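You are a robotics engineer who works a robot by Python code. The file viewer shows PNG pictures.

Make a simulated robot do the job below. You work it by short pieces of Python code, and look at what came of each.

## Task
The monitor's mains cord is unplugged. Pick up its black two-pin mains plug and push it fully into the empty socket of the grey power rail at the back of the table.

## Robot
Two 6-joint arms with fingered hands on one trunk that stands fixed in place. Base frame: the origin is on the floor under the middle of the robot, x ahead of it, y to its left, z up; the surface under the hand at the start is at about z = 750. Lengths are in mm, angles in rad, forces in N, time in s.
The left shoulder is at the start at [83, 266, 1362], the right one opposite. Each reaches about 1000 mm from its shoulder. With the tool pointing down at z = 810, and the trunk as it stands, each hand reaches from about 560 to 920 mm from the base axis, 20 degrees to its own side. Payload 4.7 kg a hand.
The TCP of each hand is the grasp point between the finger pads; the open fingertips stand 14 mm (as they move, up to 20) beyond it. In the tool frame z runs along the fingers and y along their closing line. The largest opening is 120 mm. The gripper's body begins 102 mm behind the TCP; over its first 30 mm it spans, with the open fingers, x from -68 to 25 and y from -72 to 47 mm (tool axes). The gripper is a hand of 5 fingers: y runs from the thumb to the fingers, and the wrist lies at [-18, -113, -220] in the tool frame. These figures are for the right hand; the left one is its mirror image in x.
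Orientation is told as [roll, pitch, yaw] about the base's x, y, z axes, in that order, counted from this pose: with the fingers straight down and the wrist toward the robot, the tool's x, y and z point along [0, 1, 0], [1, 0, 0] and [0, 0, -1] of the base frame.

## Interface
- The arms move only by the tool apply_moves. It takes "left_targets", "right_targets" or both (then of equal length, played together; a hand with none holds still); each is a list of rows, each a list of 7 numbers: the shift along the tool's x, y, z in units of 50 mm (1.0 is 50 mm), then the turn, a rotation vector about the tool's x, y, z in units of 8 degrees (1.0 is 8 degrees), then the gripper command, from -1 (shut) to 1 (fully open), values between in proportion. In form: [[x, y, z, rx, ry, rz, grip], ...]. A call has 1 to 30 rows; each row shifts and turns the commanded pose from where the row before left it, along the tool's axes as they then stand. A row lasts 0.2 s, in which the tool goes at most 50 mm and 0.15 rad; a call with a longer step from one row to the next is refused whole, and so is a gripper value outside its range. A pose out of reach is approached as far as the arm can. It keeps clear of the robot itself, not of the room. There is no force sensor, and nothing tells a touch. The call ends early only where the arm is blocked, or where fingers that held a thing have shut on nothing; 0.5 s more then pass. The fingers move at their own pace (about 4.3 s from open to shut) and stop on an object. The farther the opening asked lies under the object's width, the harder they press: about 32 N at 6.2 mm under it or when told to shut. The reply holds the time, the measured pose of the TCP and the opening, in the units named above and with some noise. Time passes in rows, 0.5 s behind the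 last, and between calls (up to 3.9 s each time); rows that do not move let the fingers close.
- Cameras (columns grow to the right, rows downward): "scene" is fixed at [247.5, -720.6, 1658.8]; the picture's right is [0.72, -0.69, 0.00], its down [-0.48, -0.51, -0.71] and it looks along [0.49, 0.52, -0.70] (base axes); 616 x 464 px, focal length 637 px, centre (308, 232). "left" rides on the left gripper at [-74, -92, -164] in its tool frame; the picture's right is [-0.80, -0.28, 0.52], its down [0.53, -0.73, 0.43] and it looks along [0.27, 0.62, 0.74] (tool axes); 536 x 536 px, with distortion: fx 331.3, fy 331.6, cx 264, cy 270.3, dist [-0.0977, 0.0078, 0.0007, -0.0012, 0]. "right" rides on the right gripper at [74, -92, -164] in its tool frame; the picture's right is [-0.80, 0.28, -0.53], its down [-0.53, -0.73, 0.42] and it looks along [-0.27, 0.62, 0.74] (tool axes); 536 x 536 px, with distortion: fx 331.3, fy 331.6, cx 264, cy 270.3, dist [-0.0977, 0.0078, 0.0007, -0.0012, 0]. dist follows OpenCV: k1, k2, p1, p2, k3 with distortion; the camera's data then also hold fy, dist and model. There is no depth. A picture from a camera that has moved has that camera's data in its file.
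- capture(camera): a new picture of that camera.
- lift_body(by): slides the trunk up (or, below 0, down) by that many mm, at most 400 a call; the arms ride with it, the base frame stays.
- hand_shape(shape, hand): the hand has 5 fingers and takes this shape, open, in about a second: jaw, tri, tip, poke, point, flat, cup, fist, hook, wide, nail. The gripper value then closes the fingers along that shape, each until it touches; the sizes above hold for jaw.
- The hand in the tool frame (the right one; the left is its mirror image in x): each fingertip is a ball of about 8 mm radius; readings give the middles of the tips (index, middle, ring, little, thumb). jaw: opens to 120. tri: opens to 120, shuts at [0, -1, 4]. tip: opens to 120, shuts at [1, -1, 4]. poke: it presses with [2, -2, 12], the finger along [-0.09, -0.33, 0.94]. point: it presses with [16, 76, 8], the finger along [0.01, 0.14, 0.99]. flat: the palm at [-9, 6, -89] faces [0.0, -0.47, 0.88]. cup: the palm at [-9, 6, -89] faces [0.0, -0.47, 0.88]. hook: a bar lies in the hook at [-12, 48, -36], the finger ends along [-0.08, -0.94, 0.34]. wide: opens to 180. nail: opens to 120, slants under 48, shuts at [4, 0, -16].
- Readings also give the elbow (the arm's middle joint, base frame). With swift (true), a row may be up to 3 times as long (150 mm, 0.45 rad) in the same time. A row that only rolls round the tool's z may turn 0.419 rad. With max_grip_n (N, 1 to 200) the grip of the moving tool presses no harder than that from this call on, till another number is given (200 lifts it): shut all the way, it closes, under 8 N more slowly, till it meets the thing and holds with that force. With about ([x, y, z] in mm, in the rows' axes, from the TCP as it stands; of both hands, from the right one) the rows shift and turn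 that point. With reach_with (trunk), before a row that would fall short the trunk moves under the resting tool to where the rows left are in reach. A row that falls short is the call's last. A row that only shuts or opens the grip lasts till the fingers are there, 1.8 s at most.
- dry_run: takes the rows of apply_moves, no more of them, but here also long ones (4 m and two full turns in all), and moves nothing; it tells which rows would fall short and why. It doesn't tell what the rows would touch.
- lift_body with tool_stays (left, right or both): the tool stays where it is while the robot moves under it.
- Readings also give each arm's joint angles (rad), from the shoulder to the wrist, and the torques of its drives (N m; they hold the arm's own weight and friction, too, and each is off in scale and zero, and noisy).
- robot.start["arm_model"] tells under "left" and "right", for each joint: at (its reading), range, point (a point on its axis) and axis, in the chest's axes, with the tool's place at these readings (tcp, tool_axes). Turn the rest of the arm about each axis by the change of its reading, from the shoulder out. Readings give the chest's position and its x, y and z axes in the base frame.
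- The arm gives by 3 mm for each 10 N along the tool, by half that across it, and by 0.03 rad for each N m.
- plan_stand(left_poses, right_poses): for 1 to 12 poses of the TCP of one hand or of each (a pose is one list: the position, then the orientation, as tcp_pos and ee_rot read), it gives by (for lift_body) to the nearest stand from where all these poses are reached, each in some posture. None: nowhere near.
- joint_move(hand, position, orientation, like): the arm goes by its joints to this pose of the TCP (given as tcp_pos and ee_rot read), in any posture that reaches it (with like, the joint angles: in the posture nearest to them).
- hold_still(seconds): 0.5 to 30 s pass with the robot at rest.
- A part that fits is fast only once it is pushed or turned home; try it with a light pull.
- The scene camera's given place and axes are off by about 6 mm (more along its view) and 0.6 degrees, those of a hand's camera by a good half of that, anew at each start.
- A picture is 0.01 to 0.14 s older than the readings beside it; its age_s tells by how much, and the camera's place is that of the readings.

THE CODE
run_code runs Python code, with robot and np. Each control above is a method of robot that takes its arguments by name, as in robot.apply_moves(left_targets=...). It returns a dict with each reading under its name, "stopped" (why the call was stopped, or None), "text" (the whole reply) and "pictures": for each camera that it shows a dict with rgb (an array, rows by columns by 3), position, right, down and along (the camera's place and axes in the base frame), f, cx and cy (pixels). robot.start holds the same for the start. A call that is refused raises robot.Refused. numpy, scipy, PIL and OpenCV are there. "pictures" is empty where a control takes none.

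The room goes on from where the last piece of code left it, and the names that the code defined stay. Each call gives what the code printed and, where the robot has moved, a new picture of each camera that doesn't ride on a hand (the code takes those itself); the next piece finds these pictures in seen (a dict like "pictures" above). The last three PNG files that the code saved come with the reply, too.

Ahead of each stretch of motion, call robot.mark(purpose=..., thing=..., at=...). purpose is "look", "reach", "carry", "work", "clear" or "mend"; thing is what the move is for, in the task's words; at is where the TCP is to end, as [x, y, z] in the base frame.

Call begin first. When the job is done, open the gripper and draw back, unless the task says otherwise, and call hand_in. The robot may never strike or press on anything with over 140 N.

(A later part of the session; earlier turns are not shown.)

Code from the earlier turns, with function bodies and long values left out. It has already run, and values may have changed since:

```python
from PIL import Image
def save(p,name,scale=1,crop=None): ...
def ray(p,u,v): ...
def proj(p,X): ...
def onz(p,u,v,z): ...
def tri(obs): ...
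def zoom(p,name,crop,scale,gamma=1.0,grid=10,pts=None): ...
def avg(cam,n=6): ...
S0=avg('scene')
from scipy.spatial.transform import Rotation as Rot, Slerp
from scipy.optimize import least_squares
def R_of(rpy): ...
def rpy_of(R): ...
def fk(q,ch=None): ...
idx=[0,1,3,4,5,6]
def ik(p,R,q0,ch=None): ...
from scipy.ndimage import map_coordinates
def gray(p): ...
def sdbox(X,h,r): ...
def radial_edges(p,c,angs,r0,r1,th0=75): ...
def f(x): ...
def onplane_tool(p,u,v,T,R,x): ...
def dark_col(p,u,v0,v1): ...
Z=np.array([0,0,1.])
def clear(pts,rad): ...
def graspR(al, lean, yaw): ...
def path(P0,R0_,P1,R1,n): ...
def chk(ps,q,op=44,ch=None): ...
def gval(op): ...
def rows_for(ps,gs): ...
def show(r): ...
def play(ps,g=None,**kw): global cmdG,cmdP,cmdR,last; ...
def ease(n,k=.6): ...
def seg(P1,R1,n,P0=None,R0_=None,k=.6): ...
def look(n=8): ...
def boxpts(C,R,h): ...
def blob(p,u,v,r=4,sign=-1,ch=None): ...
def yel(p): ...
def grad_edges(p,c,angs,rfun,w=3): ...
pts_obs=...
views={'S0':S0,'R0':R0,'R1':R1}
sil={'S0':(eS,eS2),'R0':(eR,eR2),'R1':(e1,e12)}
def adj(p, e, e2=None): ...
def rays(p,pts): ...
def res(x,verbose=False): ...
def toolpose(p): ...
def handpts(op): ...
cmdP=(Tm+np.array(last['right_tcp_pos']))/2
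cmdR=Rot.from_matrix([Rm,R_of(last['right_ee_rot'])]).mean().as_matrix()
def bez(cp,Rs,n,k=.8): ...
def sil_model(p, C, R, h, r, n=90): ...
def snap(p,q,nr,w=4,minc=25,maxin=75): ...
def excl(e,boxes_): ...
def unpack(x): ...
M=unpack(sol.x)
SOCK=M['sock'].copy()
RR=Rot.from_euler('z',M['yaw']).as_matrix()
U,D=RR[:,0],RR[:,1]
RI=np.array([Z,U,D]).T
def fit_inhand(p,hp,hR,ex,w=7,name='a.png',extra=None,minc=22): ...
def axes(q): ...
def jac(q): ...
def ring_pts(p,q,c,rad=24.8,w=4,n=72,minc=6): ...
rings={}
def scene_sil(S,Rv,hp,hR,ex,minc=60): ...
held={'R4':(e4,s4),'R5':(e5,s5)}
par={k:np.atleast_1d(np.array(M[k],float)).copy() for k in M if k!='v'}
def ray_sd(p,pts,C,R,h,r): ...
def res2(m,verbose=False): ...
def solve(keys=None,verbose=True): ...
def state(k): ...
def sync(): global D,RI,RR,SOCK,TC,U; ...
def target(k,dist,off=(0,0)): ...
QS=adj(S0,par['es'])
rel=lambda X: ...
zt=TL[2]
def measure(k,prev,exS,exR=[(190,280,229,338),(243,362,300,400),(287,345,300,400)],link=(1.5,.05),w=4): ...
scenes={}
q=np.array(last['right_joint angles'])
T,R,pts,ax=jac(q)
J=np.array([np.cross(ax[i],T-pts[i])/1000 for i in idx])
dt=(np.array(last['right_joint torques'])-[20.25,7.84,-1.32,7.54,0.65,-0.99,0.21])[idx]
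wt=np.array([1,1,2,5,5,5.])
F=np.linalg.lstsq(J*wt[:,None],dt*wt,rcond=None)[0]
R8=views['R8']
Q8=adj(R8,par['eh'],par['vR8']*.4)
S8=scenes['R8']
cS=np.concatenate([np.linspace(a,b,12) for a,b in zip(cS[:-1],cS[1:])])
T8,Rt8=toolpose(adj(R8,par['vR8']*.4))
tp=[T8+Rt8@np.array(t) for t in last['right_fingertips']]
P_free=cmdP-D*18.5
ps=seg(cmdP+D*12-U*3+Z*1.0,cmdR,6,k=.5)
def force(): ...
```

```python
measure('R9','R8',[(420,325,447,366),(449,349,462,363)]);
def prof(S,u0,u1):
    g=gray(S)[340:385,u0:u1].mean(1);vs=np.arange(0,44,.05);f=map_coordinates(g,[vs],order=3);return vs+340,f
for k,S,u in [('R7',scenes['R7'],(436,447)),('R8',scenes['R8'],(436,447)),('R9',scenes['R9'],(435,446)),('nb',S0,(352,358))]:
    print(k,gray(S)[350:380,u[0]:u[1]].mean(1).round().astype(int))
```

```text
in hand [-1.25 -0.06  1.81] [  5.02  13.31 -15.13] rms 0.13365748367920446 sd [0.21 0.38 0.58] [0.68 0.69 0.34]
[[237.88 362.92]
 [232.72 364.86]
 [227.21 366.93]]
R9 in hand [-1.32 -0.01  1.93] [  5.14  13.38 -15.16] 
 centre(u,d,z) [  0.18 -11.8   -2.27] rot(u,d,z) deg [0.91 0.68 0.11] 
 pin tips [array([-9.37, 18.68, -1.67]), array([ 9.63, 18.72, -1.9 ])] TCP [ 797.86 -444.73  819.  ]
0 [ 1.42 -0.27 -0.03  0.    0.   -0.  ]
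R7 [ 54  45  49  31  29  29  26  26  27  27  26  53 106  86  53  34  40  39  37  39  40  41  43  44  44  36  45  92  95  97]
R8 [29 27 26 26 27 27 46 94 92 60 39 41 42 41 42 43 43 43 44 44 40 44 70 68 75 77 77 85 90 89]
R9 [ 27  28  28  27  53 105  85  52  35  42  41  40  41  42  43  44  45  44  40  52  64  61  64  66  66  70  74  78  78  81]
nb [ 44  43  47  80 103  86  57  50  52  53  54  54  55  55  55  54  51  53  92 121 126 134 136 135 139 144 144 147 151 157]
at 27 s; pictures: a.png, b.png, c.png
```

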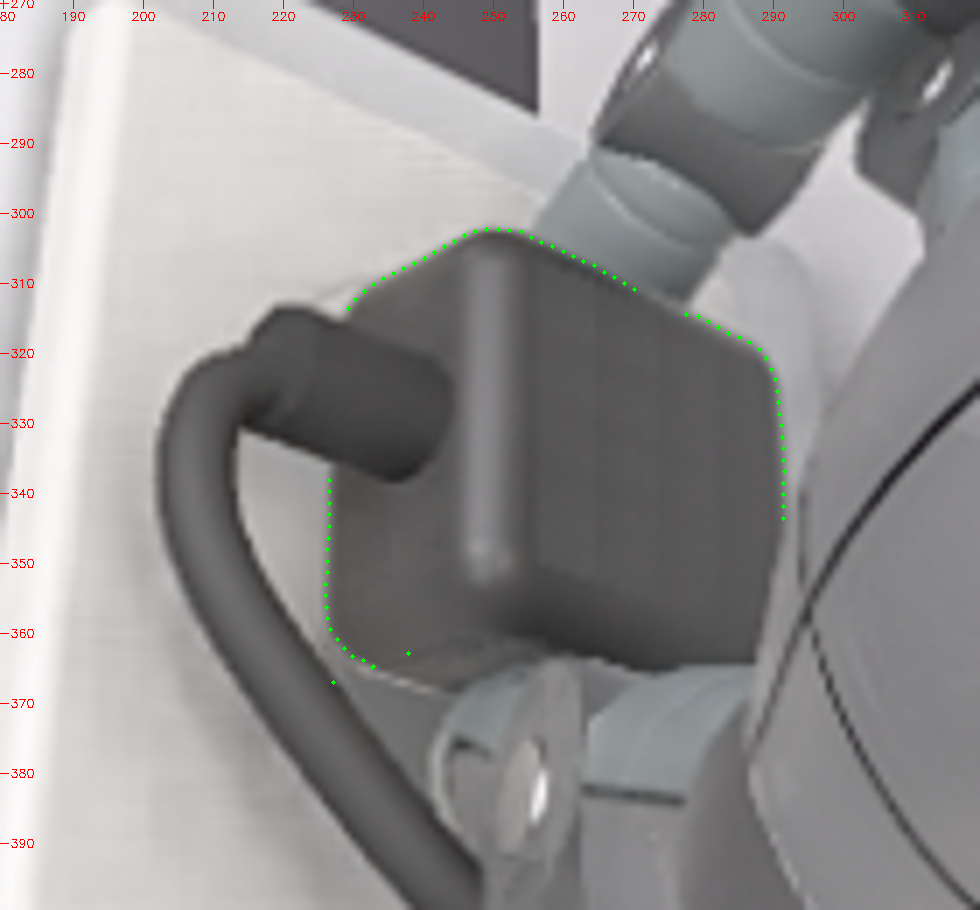

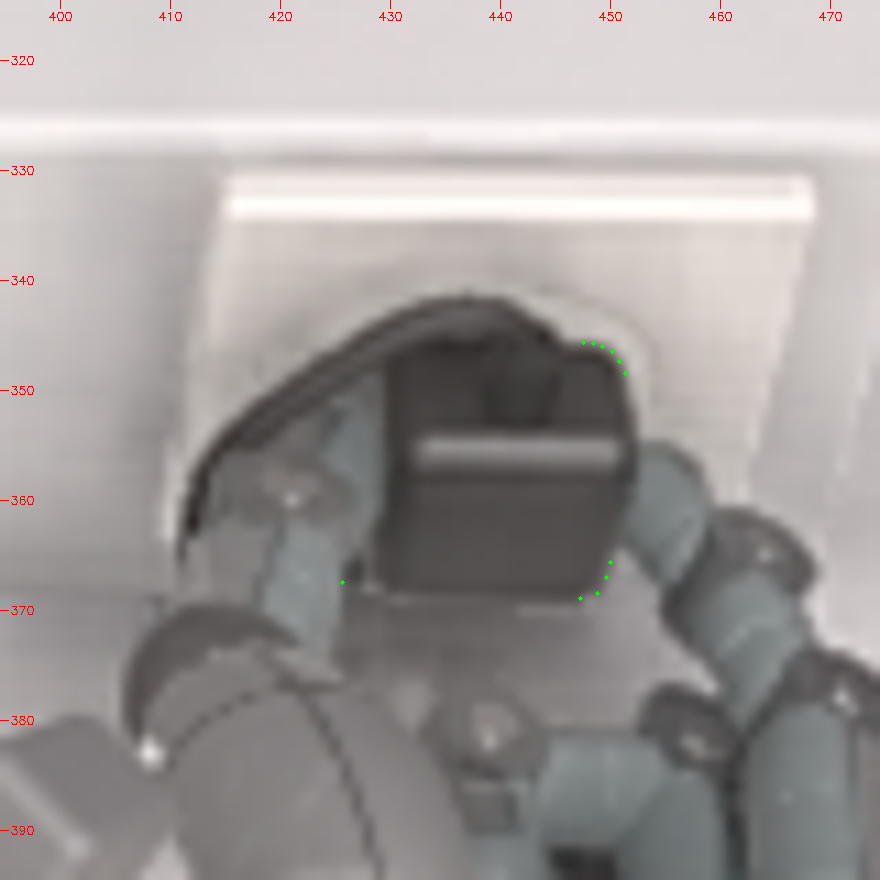

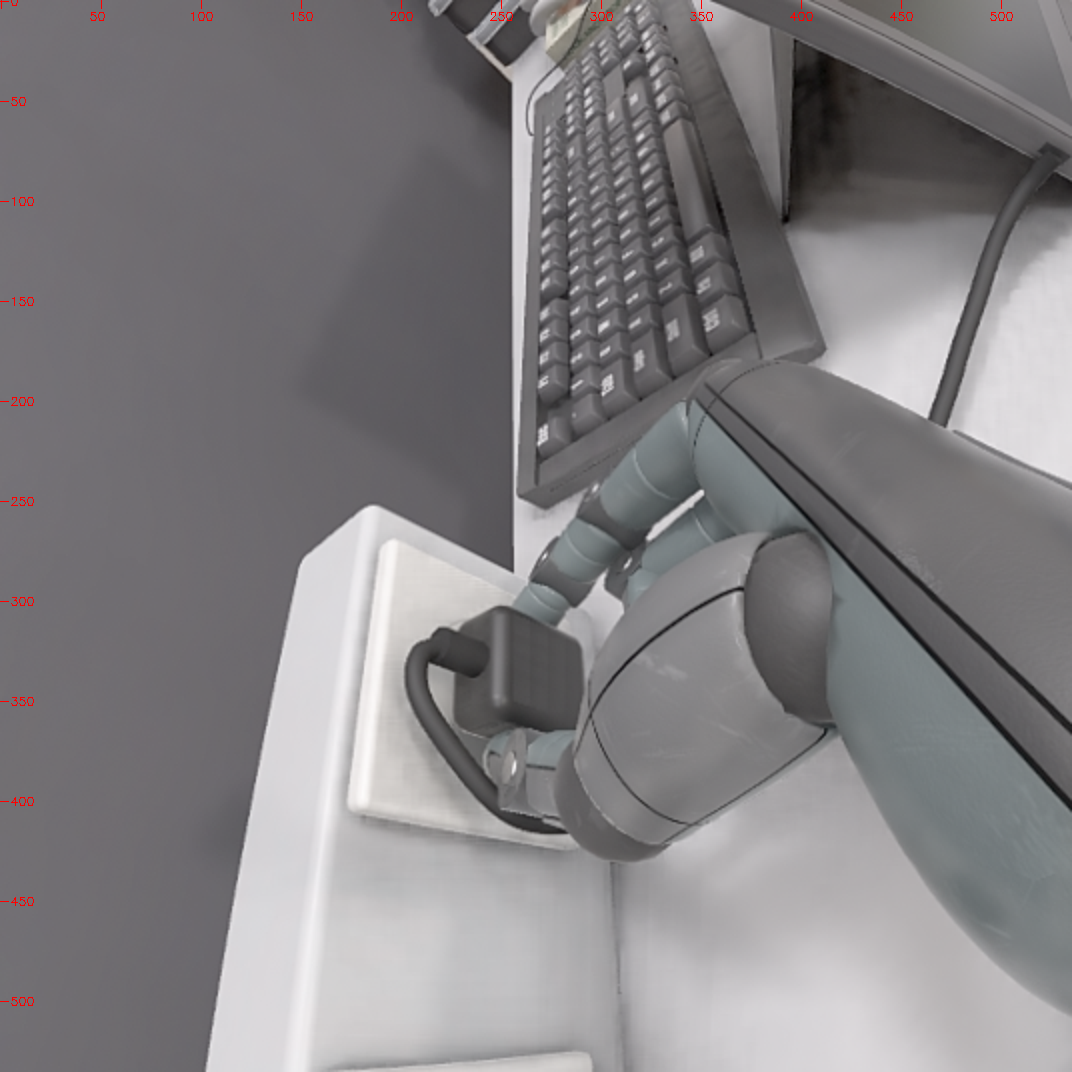

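```python
ps=seg(cmdP+D*9-U*2+Z*2.0,cmdR,4,k=.5)
r=play(ps,-1);force()
```

```text
t 28.5 stopped None
  right_tcp_pos [798.3, -442.6, 820.7]
  right_ee_rot [1.339, 0.269, -0.934]
  right_grip_width 28.2
  right_shape tip
  right_fingertips [[0.1, 25.3, 5.1], [-9.8, -2.7, -70.0], [-29.7, -4.6, -76.7], [-43.2, -6.8, -84.0], [-8.6, -20.9, 2.0]]
  right_joint angles [0.386, 0.408, 0.0, 0.848, 1.719, -0.209, 0.284]
  right_joint torques [39.62, -16.71, -1.27, 14.88, 0.68, -5.48, -0.15]
  right_elbow [269.6, -423.6, 1008.1]
  chest position [0.3, -6.7, 1358.8]
  err pos [-14.77 -22.07  -2.  ] rot deg [-0.47  0.31  0.47]
force by hand (u,d,z) [ 5.47 43.97 -9.16] [ 0.98  1.57 -0.22 -0.2  -0.18 -0.04]
at 28 s; pictures: scene
```

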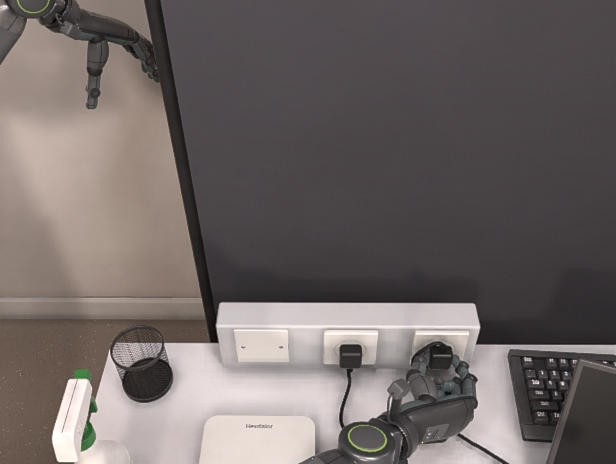

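```python
measure('R10','R9',[(420,325,447,368),(449,349,462,363)]);
for k,S,u in [('R9',scenes['R9'],(435,446)),('R10',scenes['R10'],(435,446)),('nb',S0,(352,358))]:
    print(k,gray(S)[350:380,u[0]:u[1]].mean(1).round().astype(int))
for k,S,u in [('R9',scenes['R9'],(447,449)),('R10',scenes['R10'],(447,449)),('nb',S0,(357,359))]:
    print(k,gray(S)[340:350,u[0]:u[1]].mean(1).round().astype(int))
```

```text
in hand [-1.46  0.47  1.43] [  5.23  13.58 -15.56] rms 0.20123219709051754 sd [0.22 0.4  0.62] [0.68 0.72 0.35]
[[238.76 362.33]
 [233.56 364.31]
 [228.01 366.43]]
R10 in hand [-1.55  0.54  1.58] [  5.17  13.76 -15.62] 
 centre(u,d,z) [  0.09 -12.12  -1.26] rot(u,d,z) deg [0.87 0.16 0.34] 
 pin tips [array([-9.59, 18.32, -0.77]), array([ 9.41, 18.43, -0.82])] TCP [ 797.6  -444.26  820.3 ]
0 [ 1.04 -0.13 -0.04  0.    0.   -0.  ]
R9 [ 27  28  28  27  53 105  85  52  35  42  41  40  41  42  43  44  45  44  40  52  64  61  64  66  66  70  74  78  78  81]
R10 [ 27  28  27  28  63 112  77  45  35  42  41  41  42  42  43  43  44  39  42  68  61  61  65  66  66  69  76  78  80  81]
nb [ 44  43  47  80 103  86  57  50  52  53  54  54  55  55  55  54  51  53  92 121 126 134 136 135 139 144 144 147 151 157]
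R9 [164 154 142 156 160 150  61  28  35  36]
R10 [159 149 143 157 161 128  48  31  36  36]
nb [184 168 172 181 106  39  38  43  43  44]
at 28 s; pictures: a.png, b.png, c.png
```

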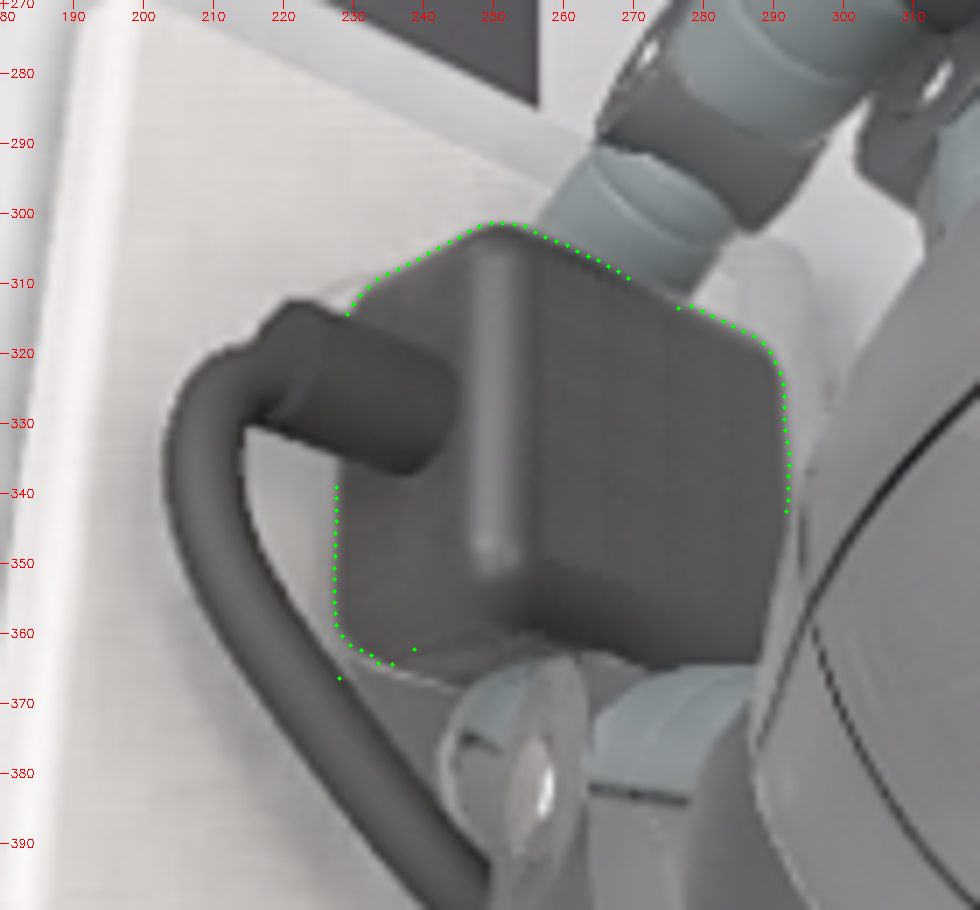

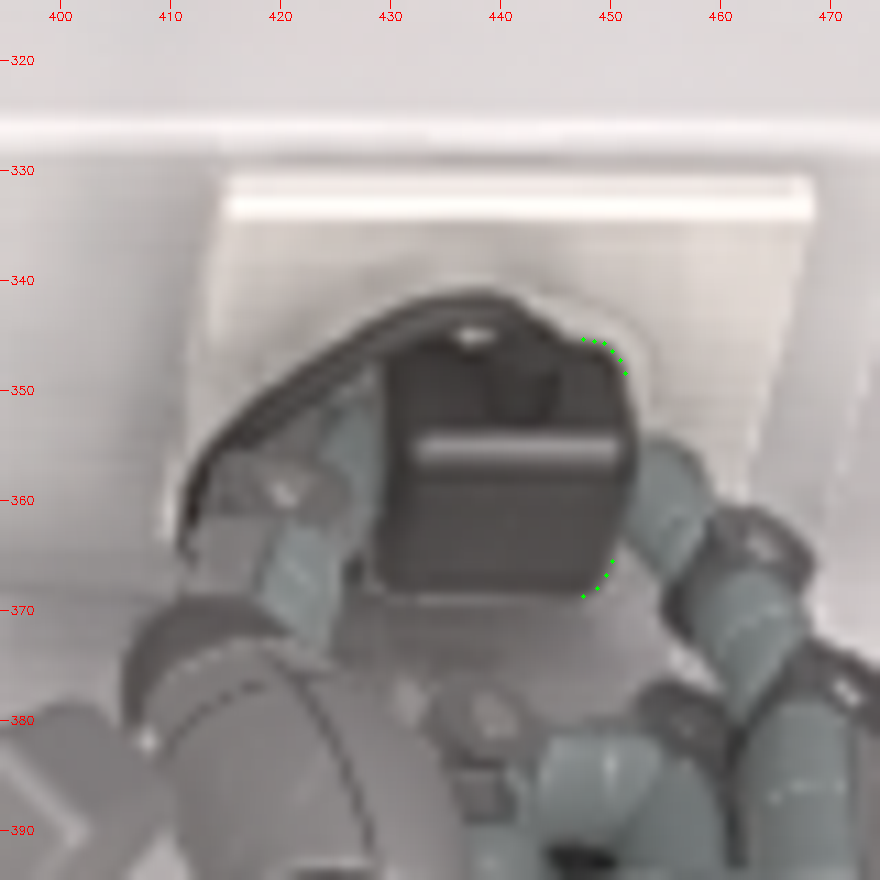

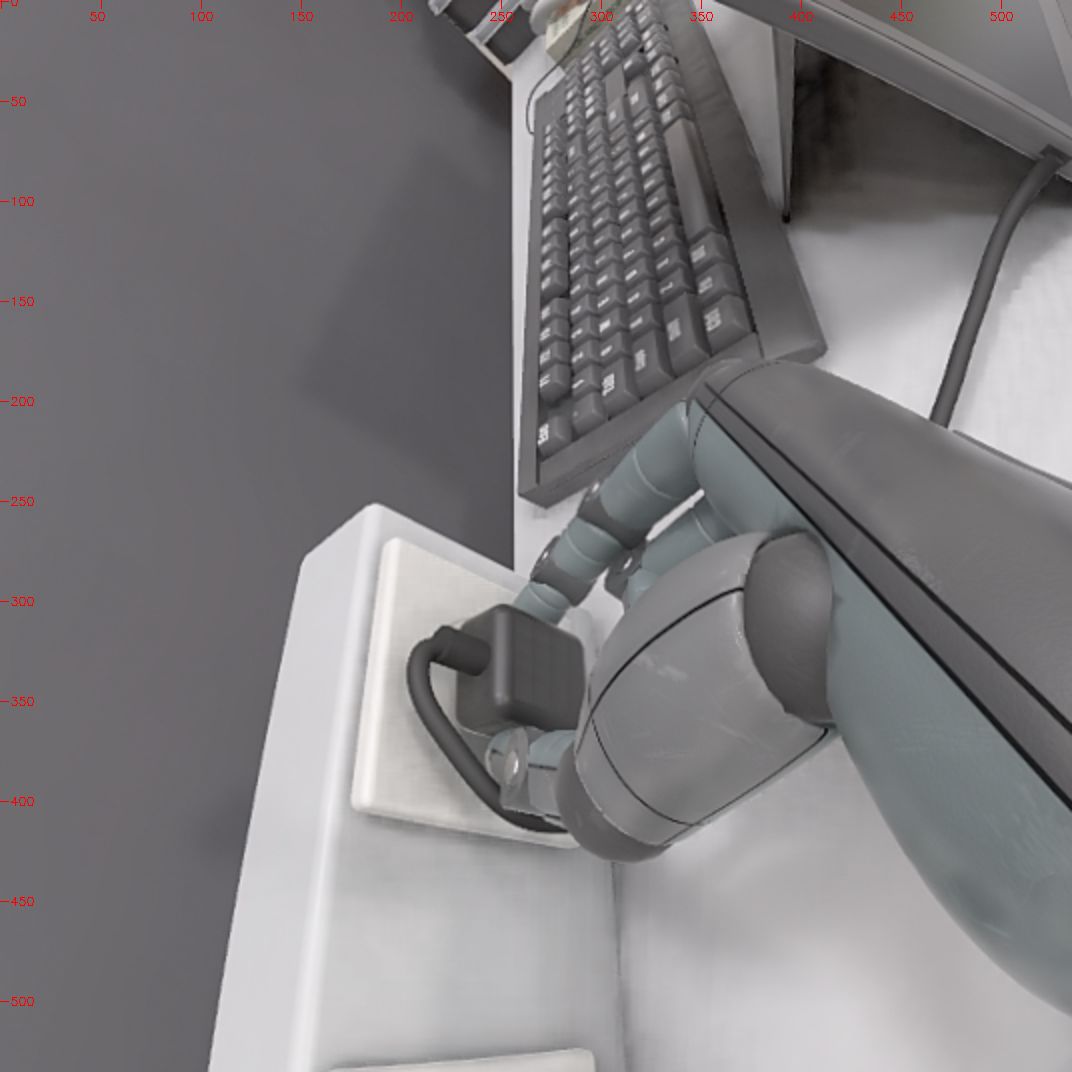

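```python
Tn=P_free+D*(14.3-4.5)
robot.mark(purpose='work',thing='black two-pin mains plug, light pull',at=[float(v) for v in Tn])
r=play(seg(Tn,cmdR,6,k=.6),-1);force()
```

```text
t 29.9 stopped None
  right_tcp_pos [799.3, -445.3, 819.7]
  right_ee_rot [1.352, 0.272, -0.931]
  right_grip_width 27.8
  right_shape tip
  right_fingertips [[1.4, 24.6, 4.8], [-9.8, -2.7, -70.0], [-29.7, -4.6, -76.7], [-43.9, -6.5, -83.5], [-7.7, -22.5, 2.4]]
  right_joint angles [0.368, 0.419, 0.0, 0.86, 1.806, -0.209, 0.218]
  right_joint torques [19.72, 11.35, -1.39, 7.84, 0.73, -0.13, 0.12]
  right_elbow [259.2, -425.5, 1007.9]
  chest position [6.4, -1.1, 1357.8]
  err pos [ 3.7  -0.24 -0.  ] rot deg [ 0.09 -0.17  0.44]
force by hand (u,d,z) [ 0.55 -4.92  2.71] [ 0.21 -0.09 -0.31  0.13 -0.05  0.23]
at 30 s; pictures: scene
```

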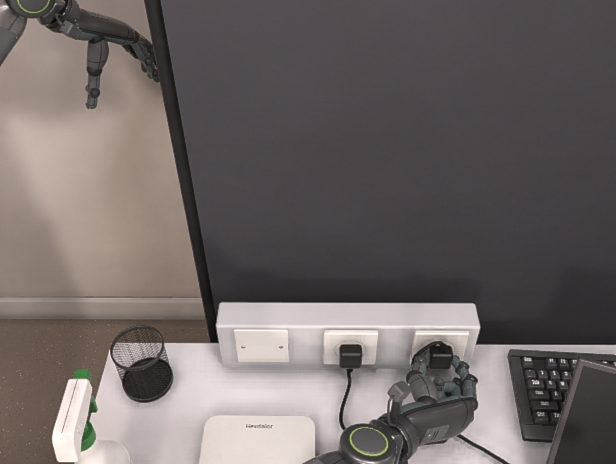

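```python
measure('R11','R10',[(420,325,447,368),(449,349,462,363)]);
for k,S,u in [('R10',scenes['R10'],(435,446)),('R11',scenes['R11'],(435,446)),('nb',S0,(352,358))]:
    print(k,gray(S)[350:380,u[0]:u[1]].mean(1).round().astype(int))
for k,S,u in [('R10',scenes['R10'],(447,449)),('R11',scenes['R11'],(447,449)),('nb',S0,(357,359))]:
    print(k,gray(S)[340:350,u[0]:u[1]].mean(1).round().astype(int))
```

```text
in hand [-1.11 -0.1   2.55] [  5.53  12.02 -15.34] rms 0.13478830582283974 sd [0.2  0.34 0.54] [0.7  0.71 0.34]
[[237.79 363.56]
 [232.77 365.6 ]
 [227.42 367.77]]
R11 in hand [-1.11 -0.17  2.48] [  5.58  12.38 -15.46] 
 centre(u,d,z) [  0.63 -11.28  -1.88] rot(u,d,z) deg [0.18 0.4  0.51] 
 pin tips [array([-9.14, 19.13, -1.71]), array([ 9.86, 19.3 , -1.85])] TCP [ 798.14 -445.14  819.27]
0 [ 0.57  0.31 -0.21 -0.    0.   -0.  ]
R10 [ 27  28  27  28  63 112  77  45  35  42  41  41  42  42  43  43  44  39  42  68  61  61  65  66  66  69  76  78  80  81]
R11 [ 27  27  27  36  78 103  67  39  39  41  38  40  41  41  42  43  43  39  40  65  63  65  68  69  70  74  78  80  77  79]
nb [ 44  43  47  80 103  86  57  50  52  53  54  54  55  55  55  54  51  53  92 121 126 134 136 135 139 144 144 147 151 157]
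R10 [159 149 143 157 161 128  48  31  36  36]
R11 [161 151 145 160 164  94  34  33  36  36]
nb [184 168 172 181 106  39  38  43  43  44]
at 30 s; pictures: a.png, b.png, c.png
```

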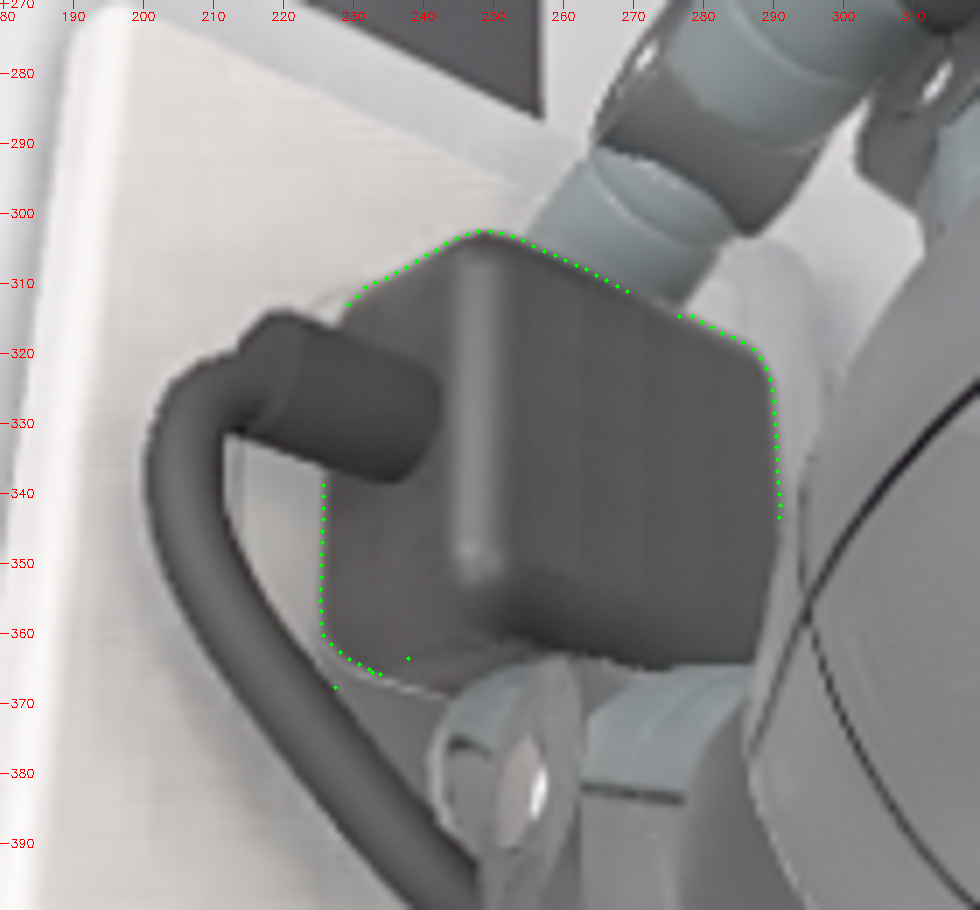

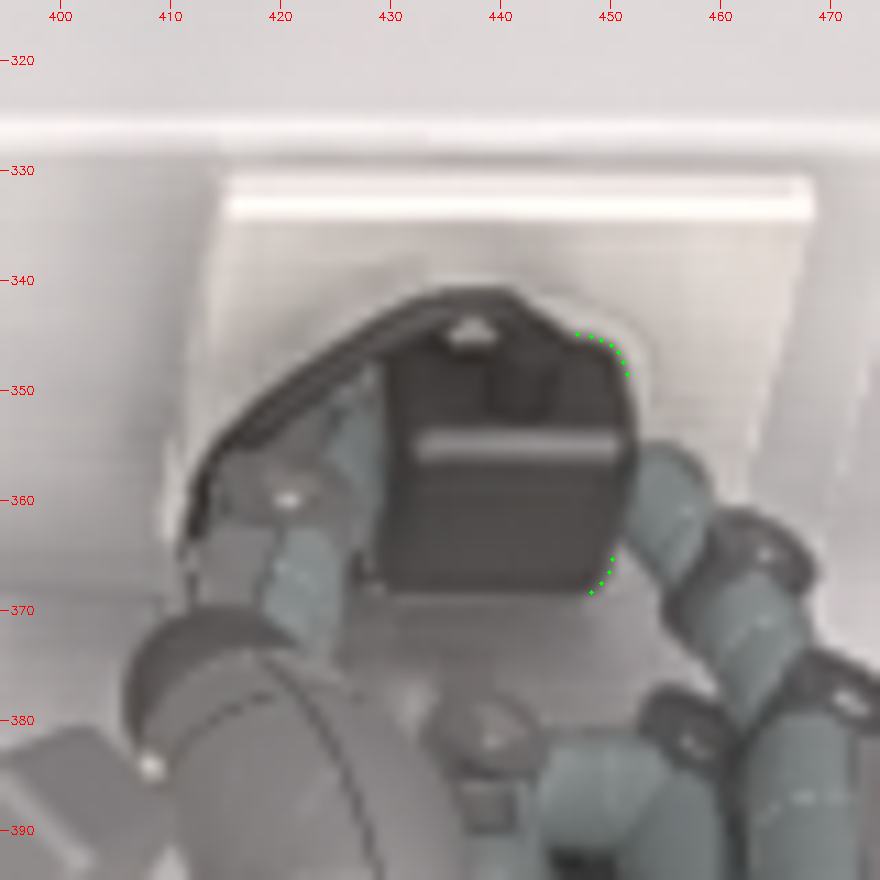

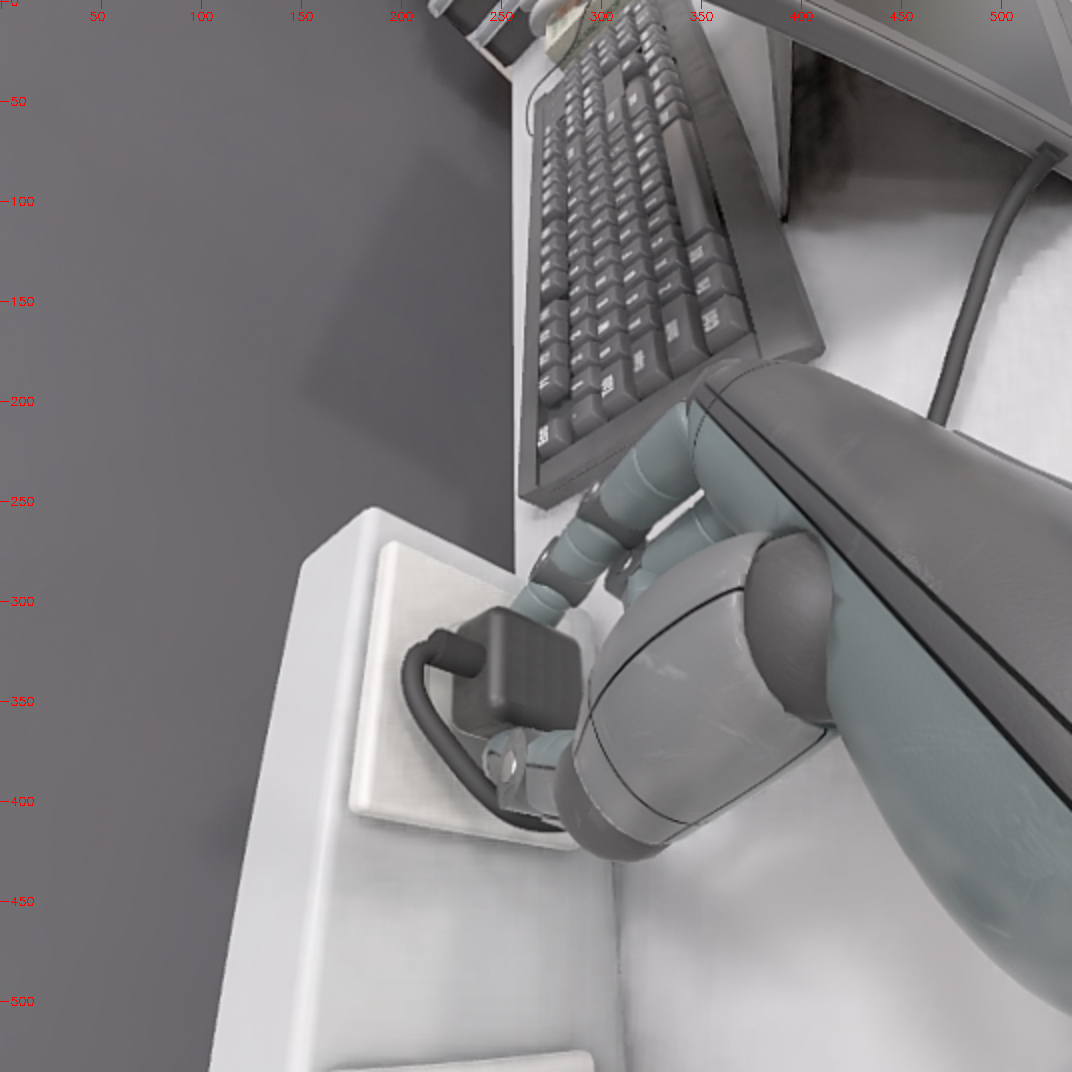

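```python
Tn=cmdP-D*42+Z*8+U*2
robot.mark(purpose='clear',thing='black two-pin mains plug',at=[float(v) for v in Tn])
ps=[(cmdP,cmdR)]+bez([cmdP,cmdP-D*25,Tn],[cmdR,cmdR],8,k=.7)
r=play(ps,gval(44));force()
```

```text
t 33.0 stopped None
  right_tcp_pos [769.5, -476.5, 827.7]
  right_ee_rot [1.354, 0.275, -0.94]
  right_grip_width 46.6
  right_shape tip
  right_fingertips [[0.4, 31.0, 5.0], [-9.9, -4.2, -55.8], [-30.4, -7.4, -65.6], [-42.7, -10.1, -73.3], [-0.3, -31.0, 3.0]]
  right_joint angles [0.297, 0.468, 0.0, 0.958, 1.723, -0.222, 0.358]
  right_joint torques [18.21, 13.37, -1.27, 6.53, 0.46, 0.33, -0.2]
  right_elbow [232.2, -452.0, 1004.0]
  chest position [6.3, -1.5, 1356.9]
  err pos [ 2.19 -0.33 -0.  ] rot deg [ 0.29 -0.16 -0.11]
force by hand (u,d,z) [ 1.75 -7.1   1.35] [-0.11 -0.92 -0.4   0.26 -0.01  0.54]
at 33 s; pictures: scene
```

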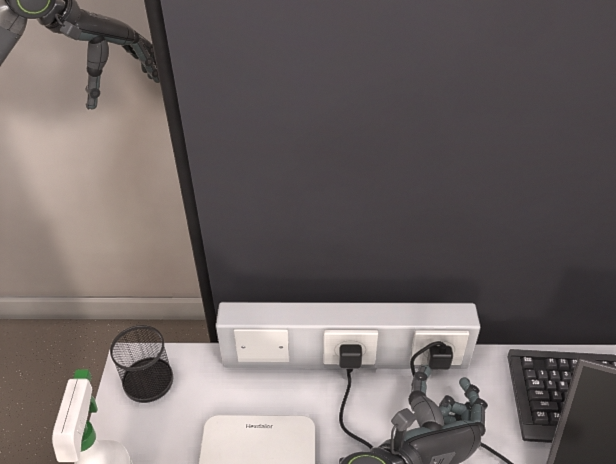

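```python
R12=look();S12=avg('scene',8)
zoom(S12,'b.png',(395,315,515,464),7,.65,10);zoom(R12,'c.png',(0,0,536,536),2,0.6,50)
print(gray(S12)[350:380,435:446].mean(1).round().astype(int),gray(S12)[340:350,447:449].mean(1).round())
```

```text
[ 28  28  28  30  67 115  79  48  39  47  46  46  47  47  48  49  49  45  47  80 103 104 107 108 114 121 129 137 143 148] [164. 154. 147. 159. 163. 119.  43.  30.  36.  35.]
at 33 s; pictures: b.png, c.png
```

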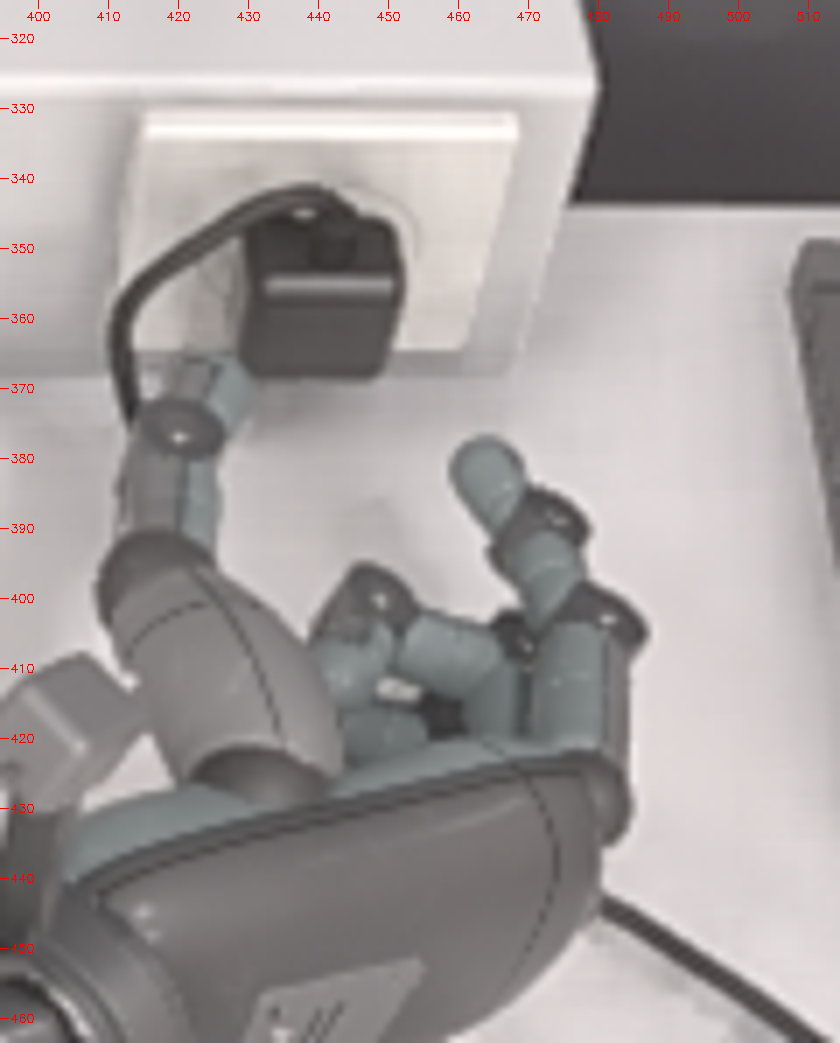

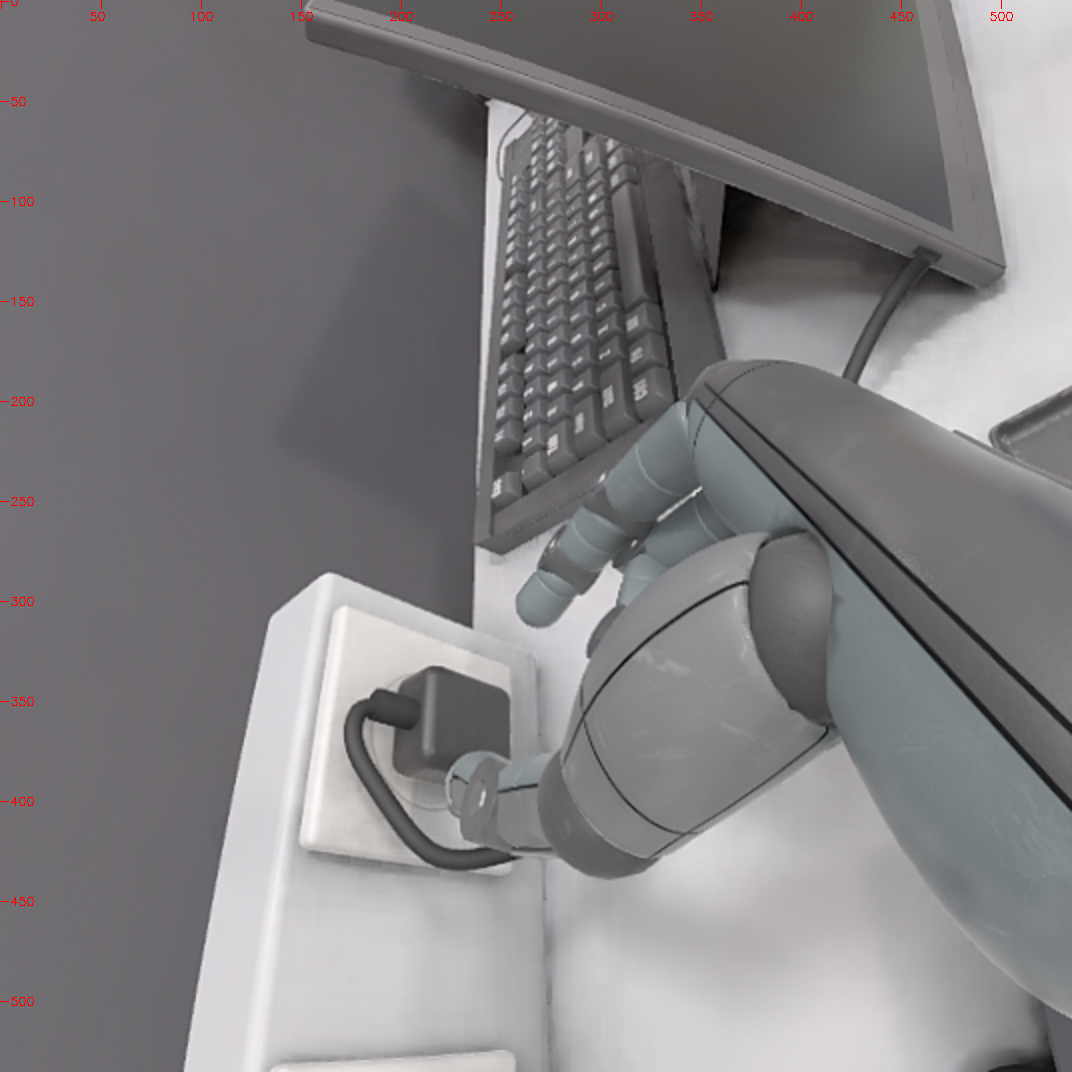

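```python
k='R12';views[k]=R12;pts_obs[k]={};sil[k]=(None,None);par['v'+k]=np.zeros(6)
Q=adj(R12,par['eh'])
def ring_pts2(p,q,c,rad=24.5,w=2,n=140,minc=4,mn=85):
    a=np.linspace(0,2*np.pi,n,endpoint=False);f=lambda a,r:proj(q,c+r*(np.cos(a)[:,None]*U+np.sin(a)[:,None]*Z))
    uv=f(a,rad);tg=f(a+.01,rad)-uv;nr=np.stack([tg[:,1],-tg[:,0]],1);nr/=np.linalg.norm(nr,axis=1,keepdims=True);g=gray(p);out=[]
    for a_,n_ in zip(uv,nr):
        rs=np.arange(-w-1.2,w+1.2,.1);v=map_coordinates(g,[a_[1]+rs*n_[1],a_[0]+rs*n_[0]],order=3)
        if v.min()<mn: continue
        dv=(v[:-24]+v[24:])/2-v[12:-12];i=np.argmax(dv)
        if dv[i]>minc and 0<i<len(dv)-1: out.append(a_+rs[i+12]*n_)
    return np.array(out)
rings[k,0]=ring_pts2(R12,Q,SOCK)
C=SOCK-D*11.7
eh_=excl(snap(R12,*sil_model(Q,C,RI,M['h'],M['r'],120),w=3),[(170,335,200,366),(220,374,270,400)])
es_=excl(snap(S12,*sil_model(QS,C,RI,M['h'],M['r'],80),w=2.5,minc=35),[(420,335,446,349),(420,364,433,375)])
T,R=toolpose(R12);held[k]=(eh_,es_);par['h'+k]=np.r_[R.T@(C-T),Rot.from_matrix(R.T@RI).as_rotvec()]
solve(['v'+k,'h'+k],False);state(k);print('neighbour',par['nb'],'half depth',par['h'][2],par['v'+k])
zoom(R12,'a.png',(160,315,280,425),8,.7,10,np.r_[eh_,rings[k,0]]);zoom(S12,'b.png',(405,330,470,380),13,.7,10,es_)
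Q=adj(R12,par['eh'],par['v'+k])
TLn,e=tri([(QS,580.5,358.5),(Q,154,20)]);print('TL',rel(TLn),e,rel(onz(QS,580.5,360.5,zt)),rel(onz(QS,615,367.5,zt)))
BL=rel(onz(Q,501,133,760));B2=rel(onz(Q,470,0,760));print('bottom',BL,B2,np.degrees(np.arctan2(*(B2-BL)[1::-1])))
zoom(S12,'c.png',(490,335,616,464),7,.6,10)
```

```text
R12 in hand [-2.44 -5.25 47.07] [  5.09  12.8  -16.15] 
 centre(u,d,z) [  0.43 -11.52  -1.83] rot(u,d,z) deg [ 0.79 -0.1  -0.33] 
 pin tips [array([-8.89, 19.03, -1.42]), array([10.11, 18.92, -1.39])] TCP [ 767.52 -477.02  828.44]
neighbour [ -0.05 -11.27  -0.47] half depth 11.651261520124281 [ 0.85 -1.82 -1.87  0.    0.   -0.  ]
TL [ 150.49 -107.08  136.46] [1.5, 1.5] [ 147.8  -114.65  140.42] [ 188.49 -125.01  140.42]
bottom [ 108.84 -223.6   -59.62] [ 275.58 -277.65  -59.62] -17.960674967687748
at 33 s; pictures: a.png, b.png, c.png
```

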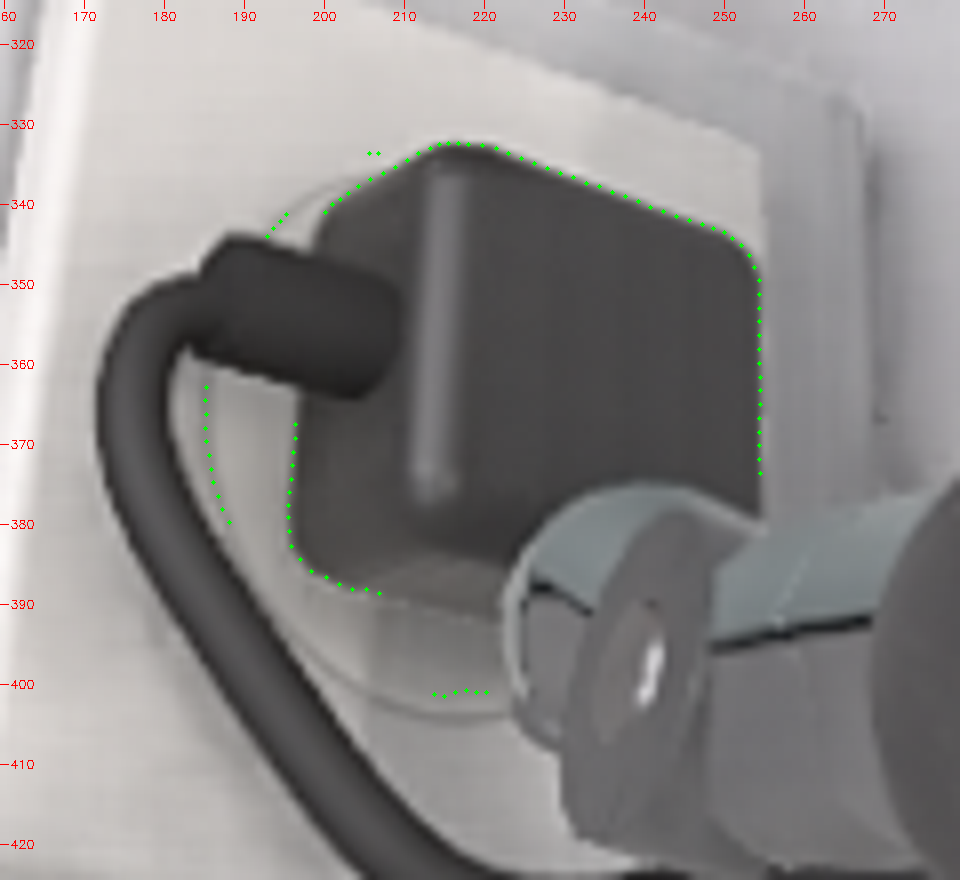

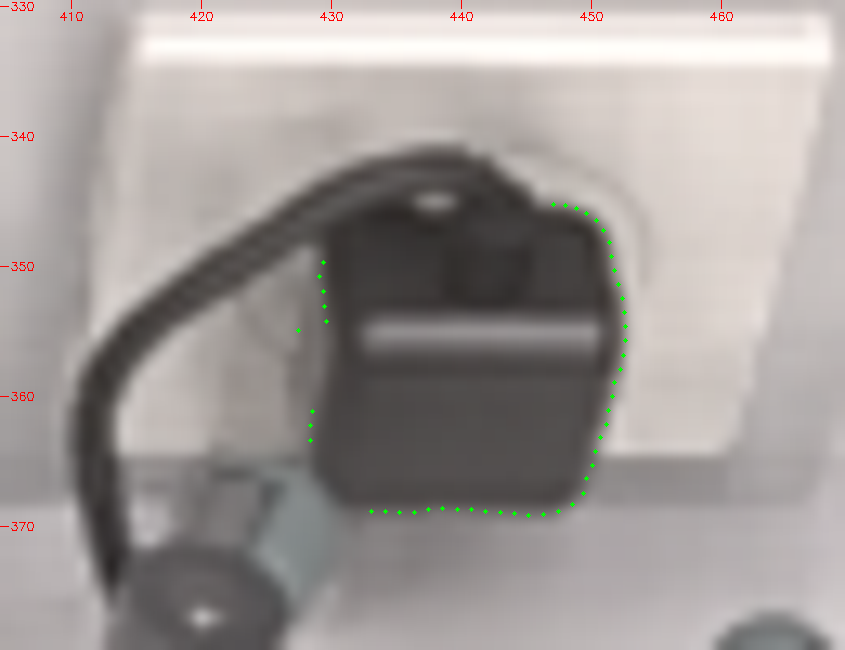

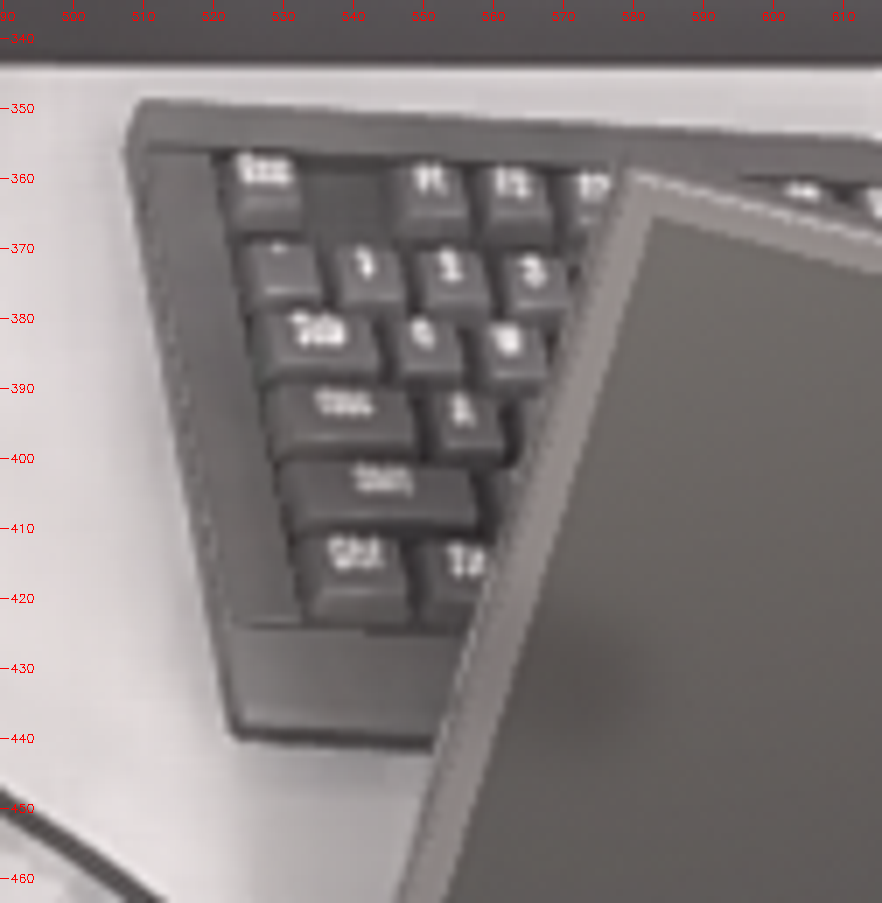

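```python
R12b=look();print(R12b['position'],R12['position'],np.abs(R12b['rgb']-R12['rgb']).mean())
Qs=adj(R12,par['eh']);Qs=dict(Qs);Qs['cy']=Qs['cy']+3
rings[k,0]=ring_pts2(R12,Qs,SOCK,w=2.2,minc=9)
held[k]=(eh_,excl(es_,[(420,340,431,366)]));par['v'+k]=np.zeros(6)
solve(['v'+k,'h'+k],False);state(k);print(par['v'+k])
zoom(R12,'a.png',(160,315,280,425),8,.7,10,np.r_[eh_,rings[k,0]])
def edge_line(p,a,b,w=2.5,n=25,sign=-1):
    g=gray(p);a=np.array(a,float);b=np.array(b,float);t=(b-a)/np.linalg.norm(b-a);nr=np.array([-t[1],t[0]]);out=[]
    for c in np.linspace(a,b,n):
        rs=np.arange(-w-.5,w+.5,.05);v=map_coordinates(g,[c[1]+rs*nr[1],c[0]+rs*nr[0]],order=3,mode='nearest');dv=sign*(v[20:]-v[:-20]);out.append(c+nr*rs[np.argmax(dv)+10])
    out=np.array(out);m=out.mean(0);d=np.linalg.svd(out-m)[2][0];return m,d*np.sign(d@t),out
def inter(l1,l2):
    s=np.linalg.solve(np.array([l1[1],-l2[1]]).T,l2[0]-l1[0]);return l1[0]+s[0]*l1[1]
def monpose(S,top,left,z):
    l1=edge_line(S,*top);l2=edge_line(S,*left);c=inter(l1,l2)
    A=rel(onz(QS,*c,z));Bq=rel(onz(QS,*(c+l1[1]*25),z));Cq=rel(onz(QS,*(c-l2[1]*60),z))
    return c,A,np.arctan2(*(Bq-A)[1::-1]),l1,l2
S12b=avg('scene',8)
m0=monpose(S0,((604,396),(614,396)),((592.5,460),(601,400)),952)
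m1=monpose(S12b,((586,365.5),(614,373)),((553.5,460),(581.5,369)),952)
print(m0[:2],np.degrees(m0[2]),m1[:2],np.degrees(m1[2]))
zoom(S0,'t1.png',(540,345,616,464),6,.6,10,np.r_[m0[3][2],m0[4][2]]);zoom(S12b,'t2.png',(540,345,616,464),6,.6,10,np.r_[m1[3][2],m1[4][2]])
im=Image.new('RGB',(912,714));im.paste(Image.open('t1.png'),(0,0));im.paste(Image.open('t2.png'),(456,0));im.save('b.png')
def leftang(m,yaw,tilt):
    A=SOCK+RR@m[1];dn=RR@np.array([np.sin(yaw)*np.sin(tilt),-np.cos(yaw)*np.sin(tilt),-np.cos(tilt)]);uv=proj(QS,[A,A+dn*150]);d=uv[0]-uv[1];d/=np.linalg.norm(d);return d[0]*m[4][1][1]-d[1]*m[4][1][0]
s=least_squares(lambda x:[leftang(m0,x[0],x[2])/.002,leftang(m1,x[1],x[2])/.002,(x[0]-m0[2])/.02,(x[1]-m1[2])/.005],[0,-.3,.5]);print(np.degrees(s.x),s.fun)
def mp(m,yaw,a,b): return m[1][:2]+Rot.from_euler('z',yaw).as_matrix()[:2,:2]@[a,-b]
run=200*np.tan(s.x[2])
for nm,a,b in [('top mid',175,0),('centre',175,run/2),('bottom mid',175,run),('BL',-7,run),('BR',357,run)]:
    print(nm,mp(m0,s.x[0],a,b),mp(m1,s.x[1],a,b),np.linalg.norm(mp(m0,s.x[0],a,b)-mp(m1,s.x[1],a,b)))
```

```text
[ 617.6 -512.1  955.9] [ 617.6 -512.1  955.9] 0.9513156001707879
R12 in hand [-1.84 -6.31 44.99] [  5.69  14.19 -16.15] 
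 centre(u,d,z) [  0.35 -12.37  -0.94] rot(u,d,z) deg [ 2.19 -0.25  0.22] 
 pin tips [array([-9.26, 18.07,  0.19]), array([ 9.74, 18.14,  0.27])] TCP [ 768.79 -477.    828.03]
[ 0.51 -1.82 -0.63  0.    0.   -0.  ]
(array([602.11, 396.44]), array([ 162.85, -162.11,  132.38])) -0.28226771363815345 (array([582.86, 365.26]), array([ 152.64, -116.43,  132.38])) -18.801399517230262
[ -2.03 -18.56  29.52] [ 0.28 -0.59 -1.52  0.84]
top mid [ 337.74 -168.29] [ 318.53 -172.14] 19.5897480029162
centre [ 335.74 -224.89] [ 300.5  -225.83] 35.245842095534435
bottom mid [ 333.74 -281.48] [ 282.48 -279.51] 51.29682104350735
BL [ 151.85 -275.05] [ 109.94 -221.58] 67.93685272944158
BR [ 515.62 -287.92] [ 455.01 -337.45] 78.2763913771617
at 33 s; pictures: t1.png, t2.png, b.png
```

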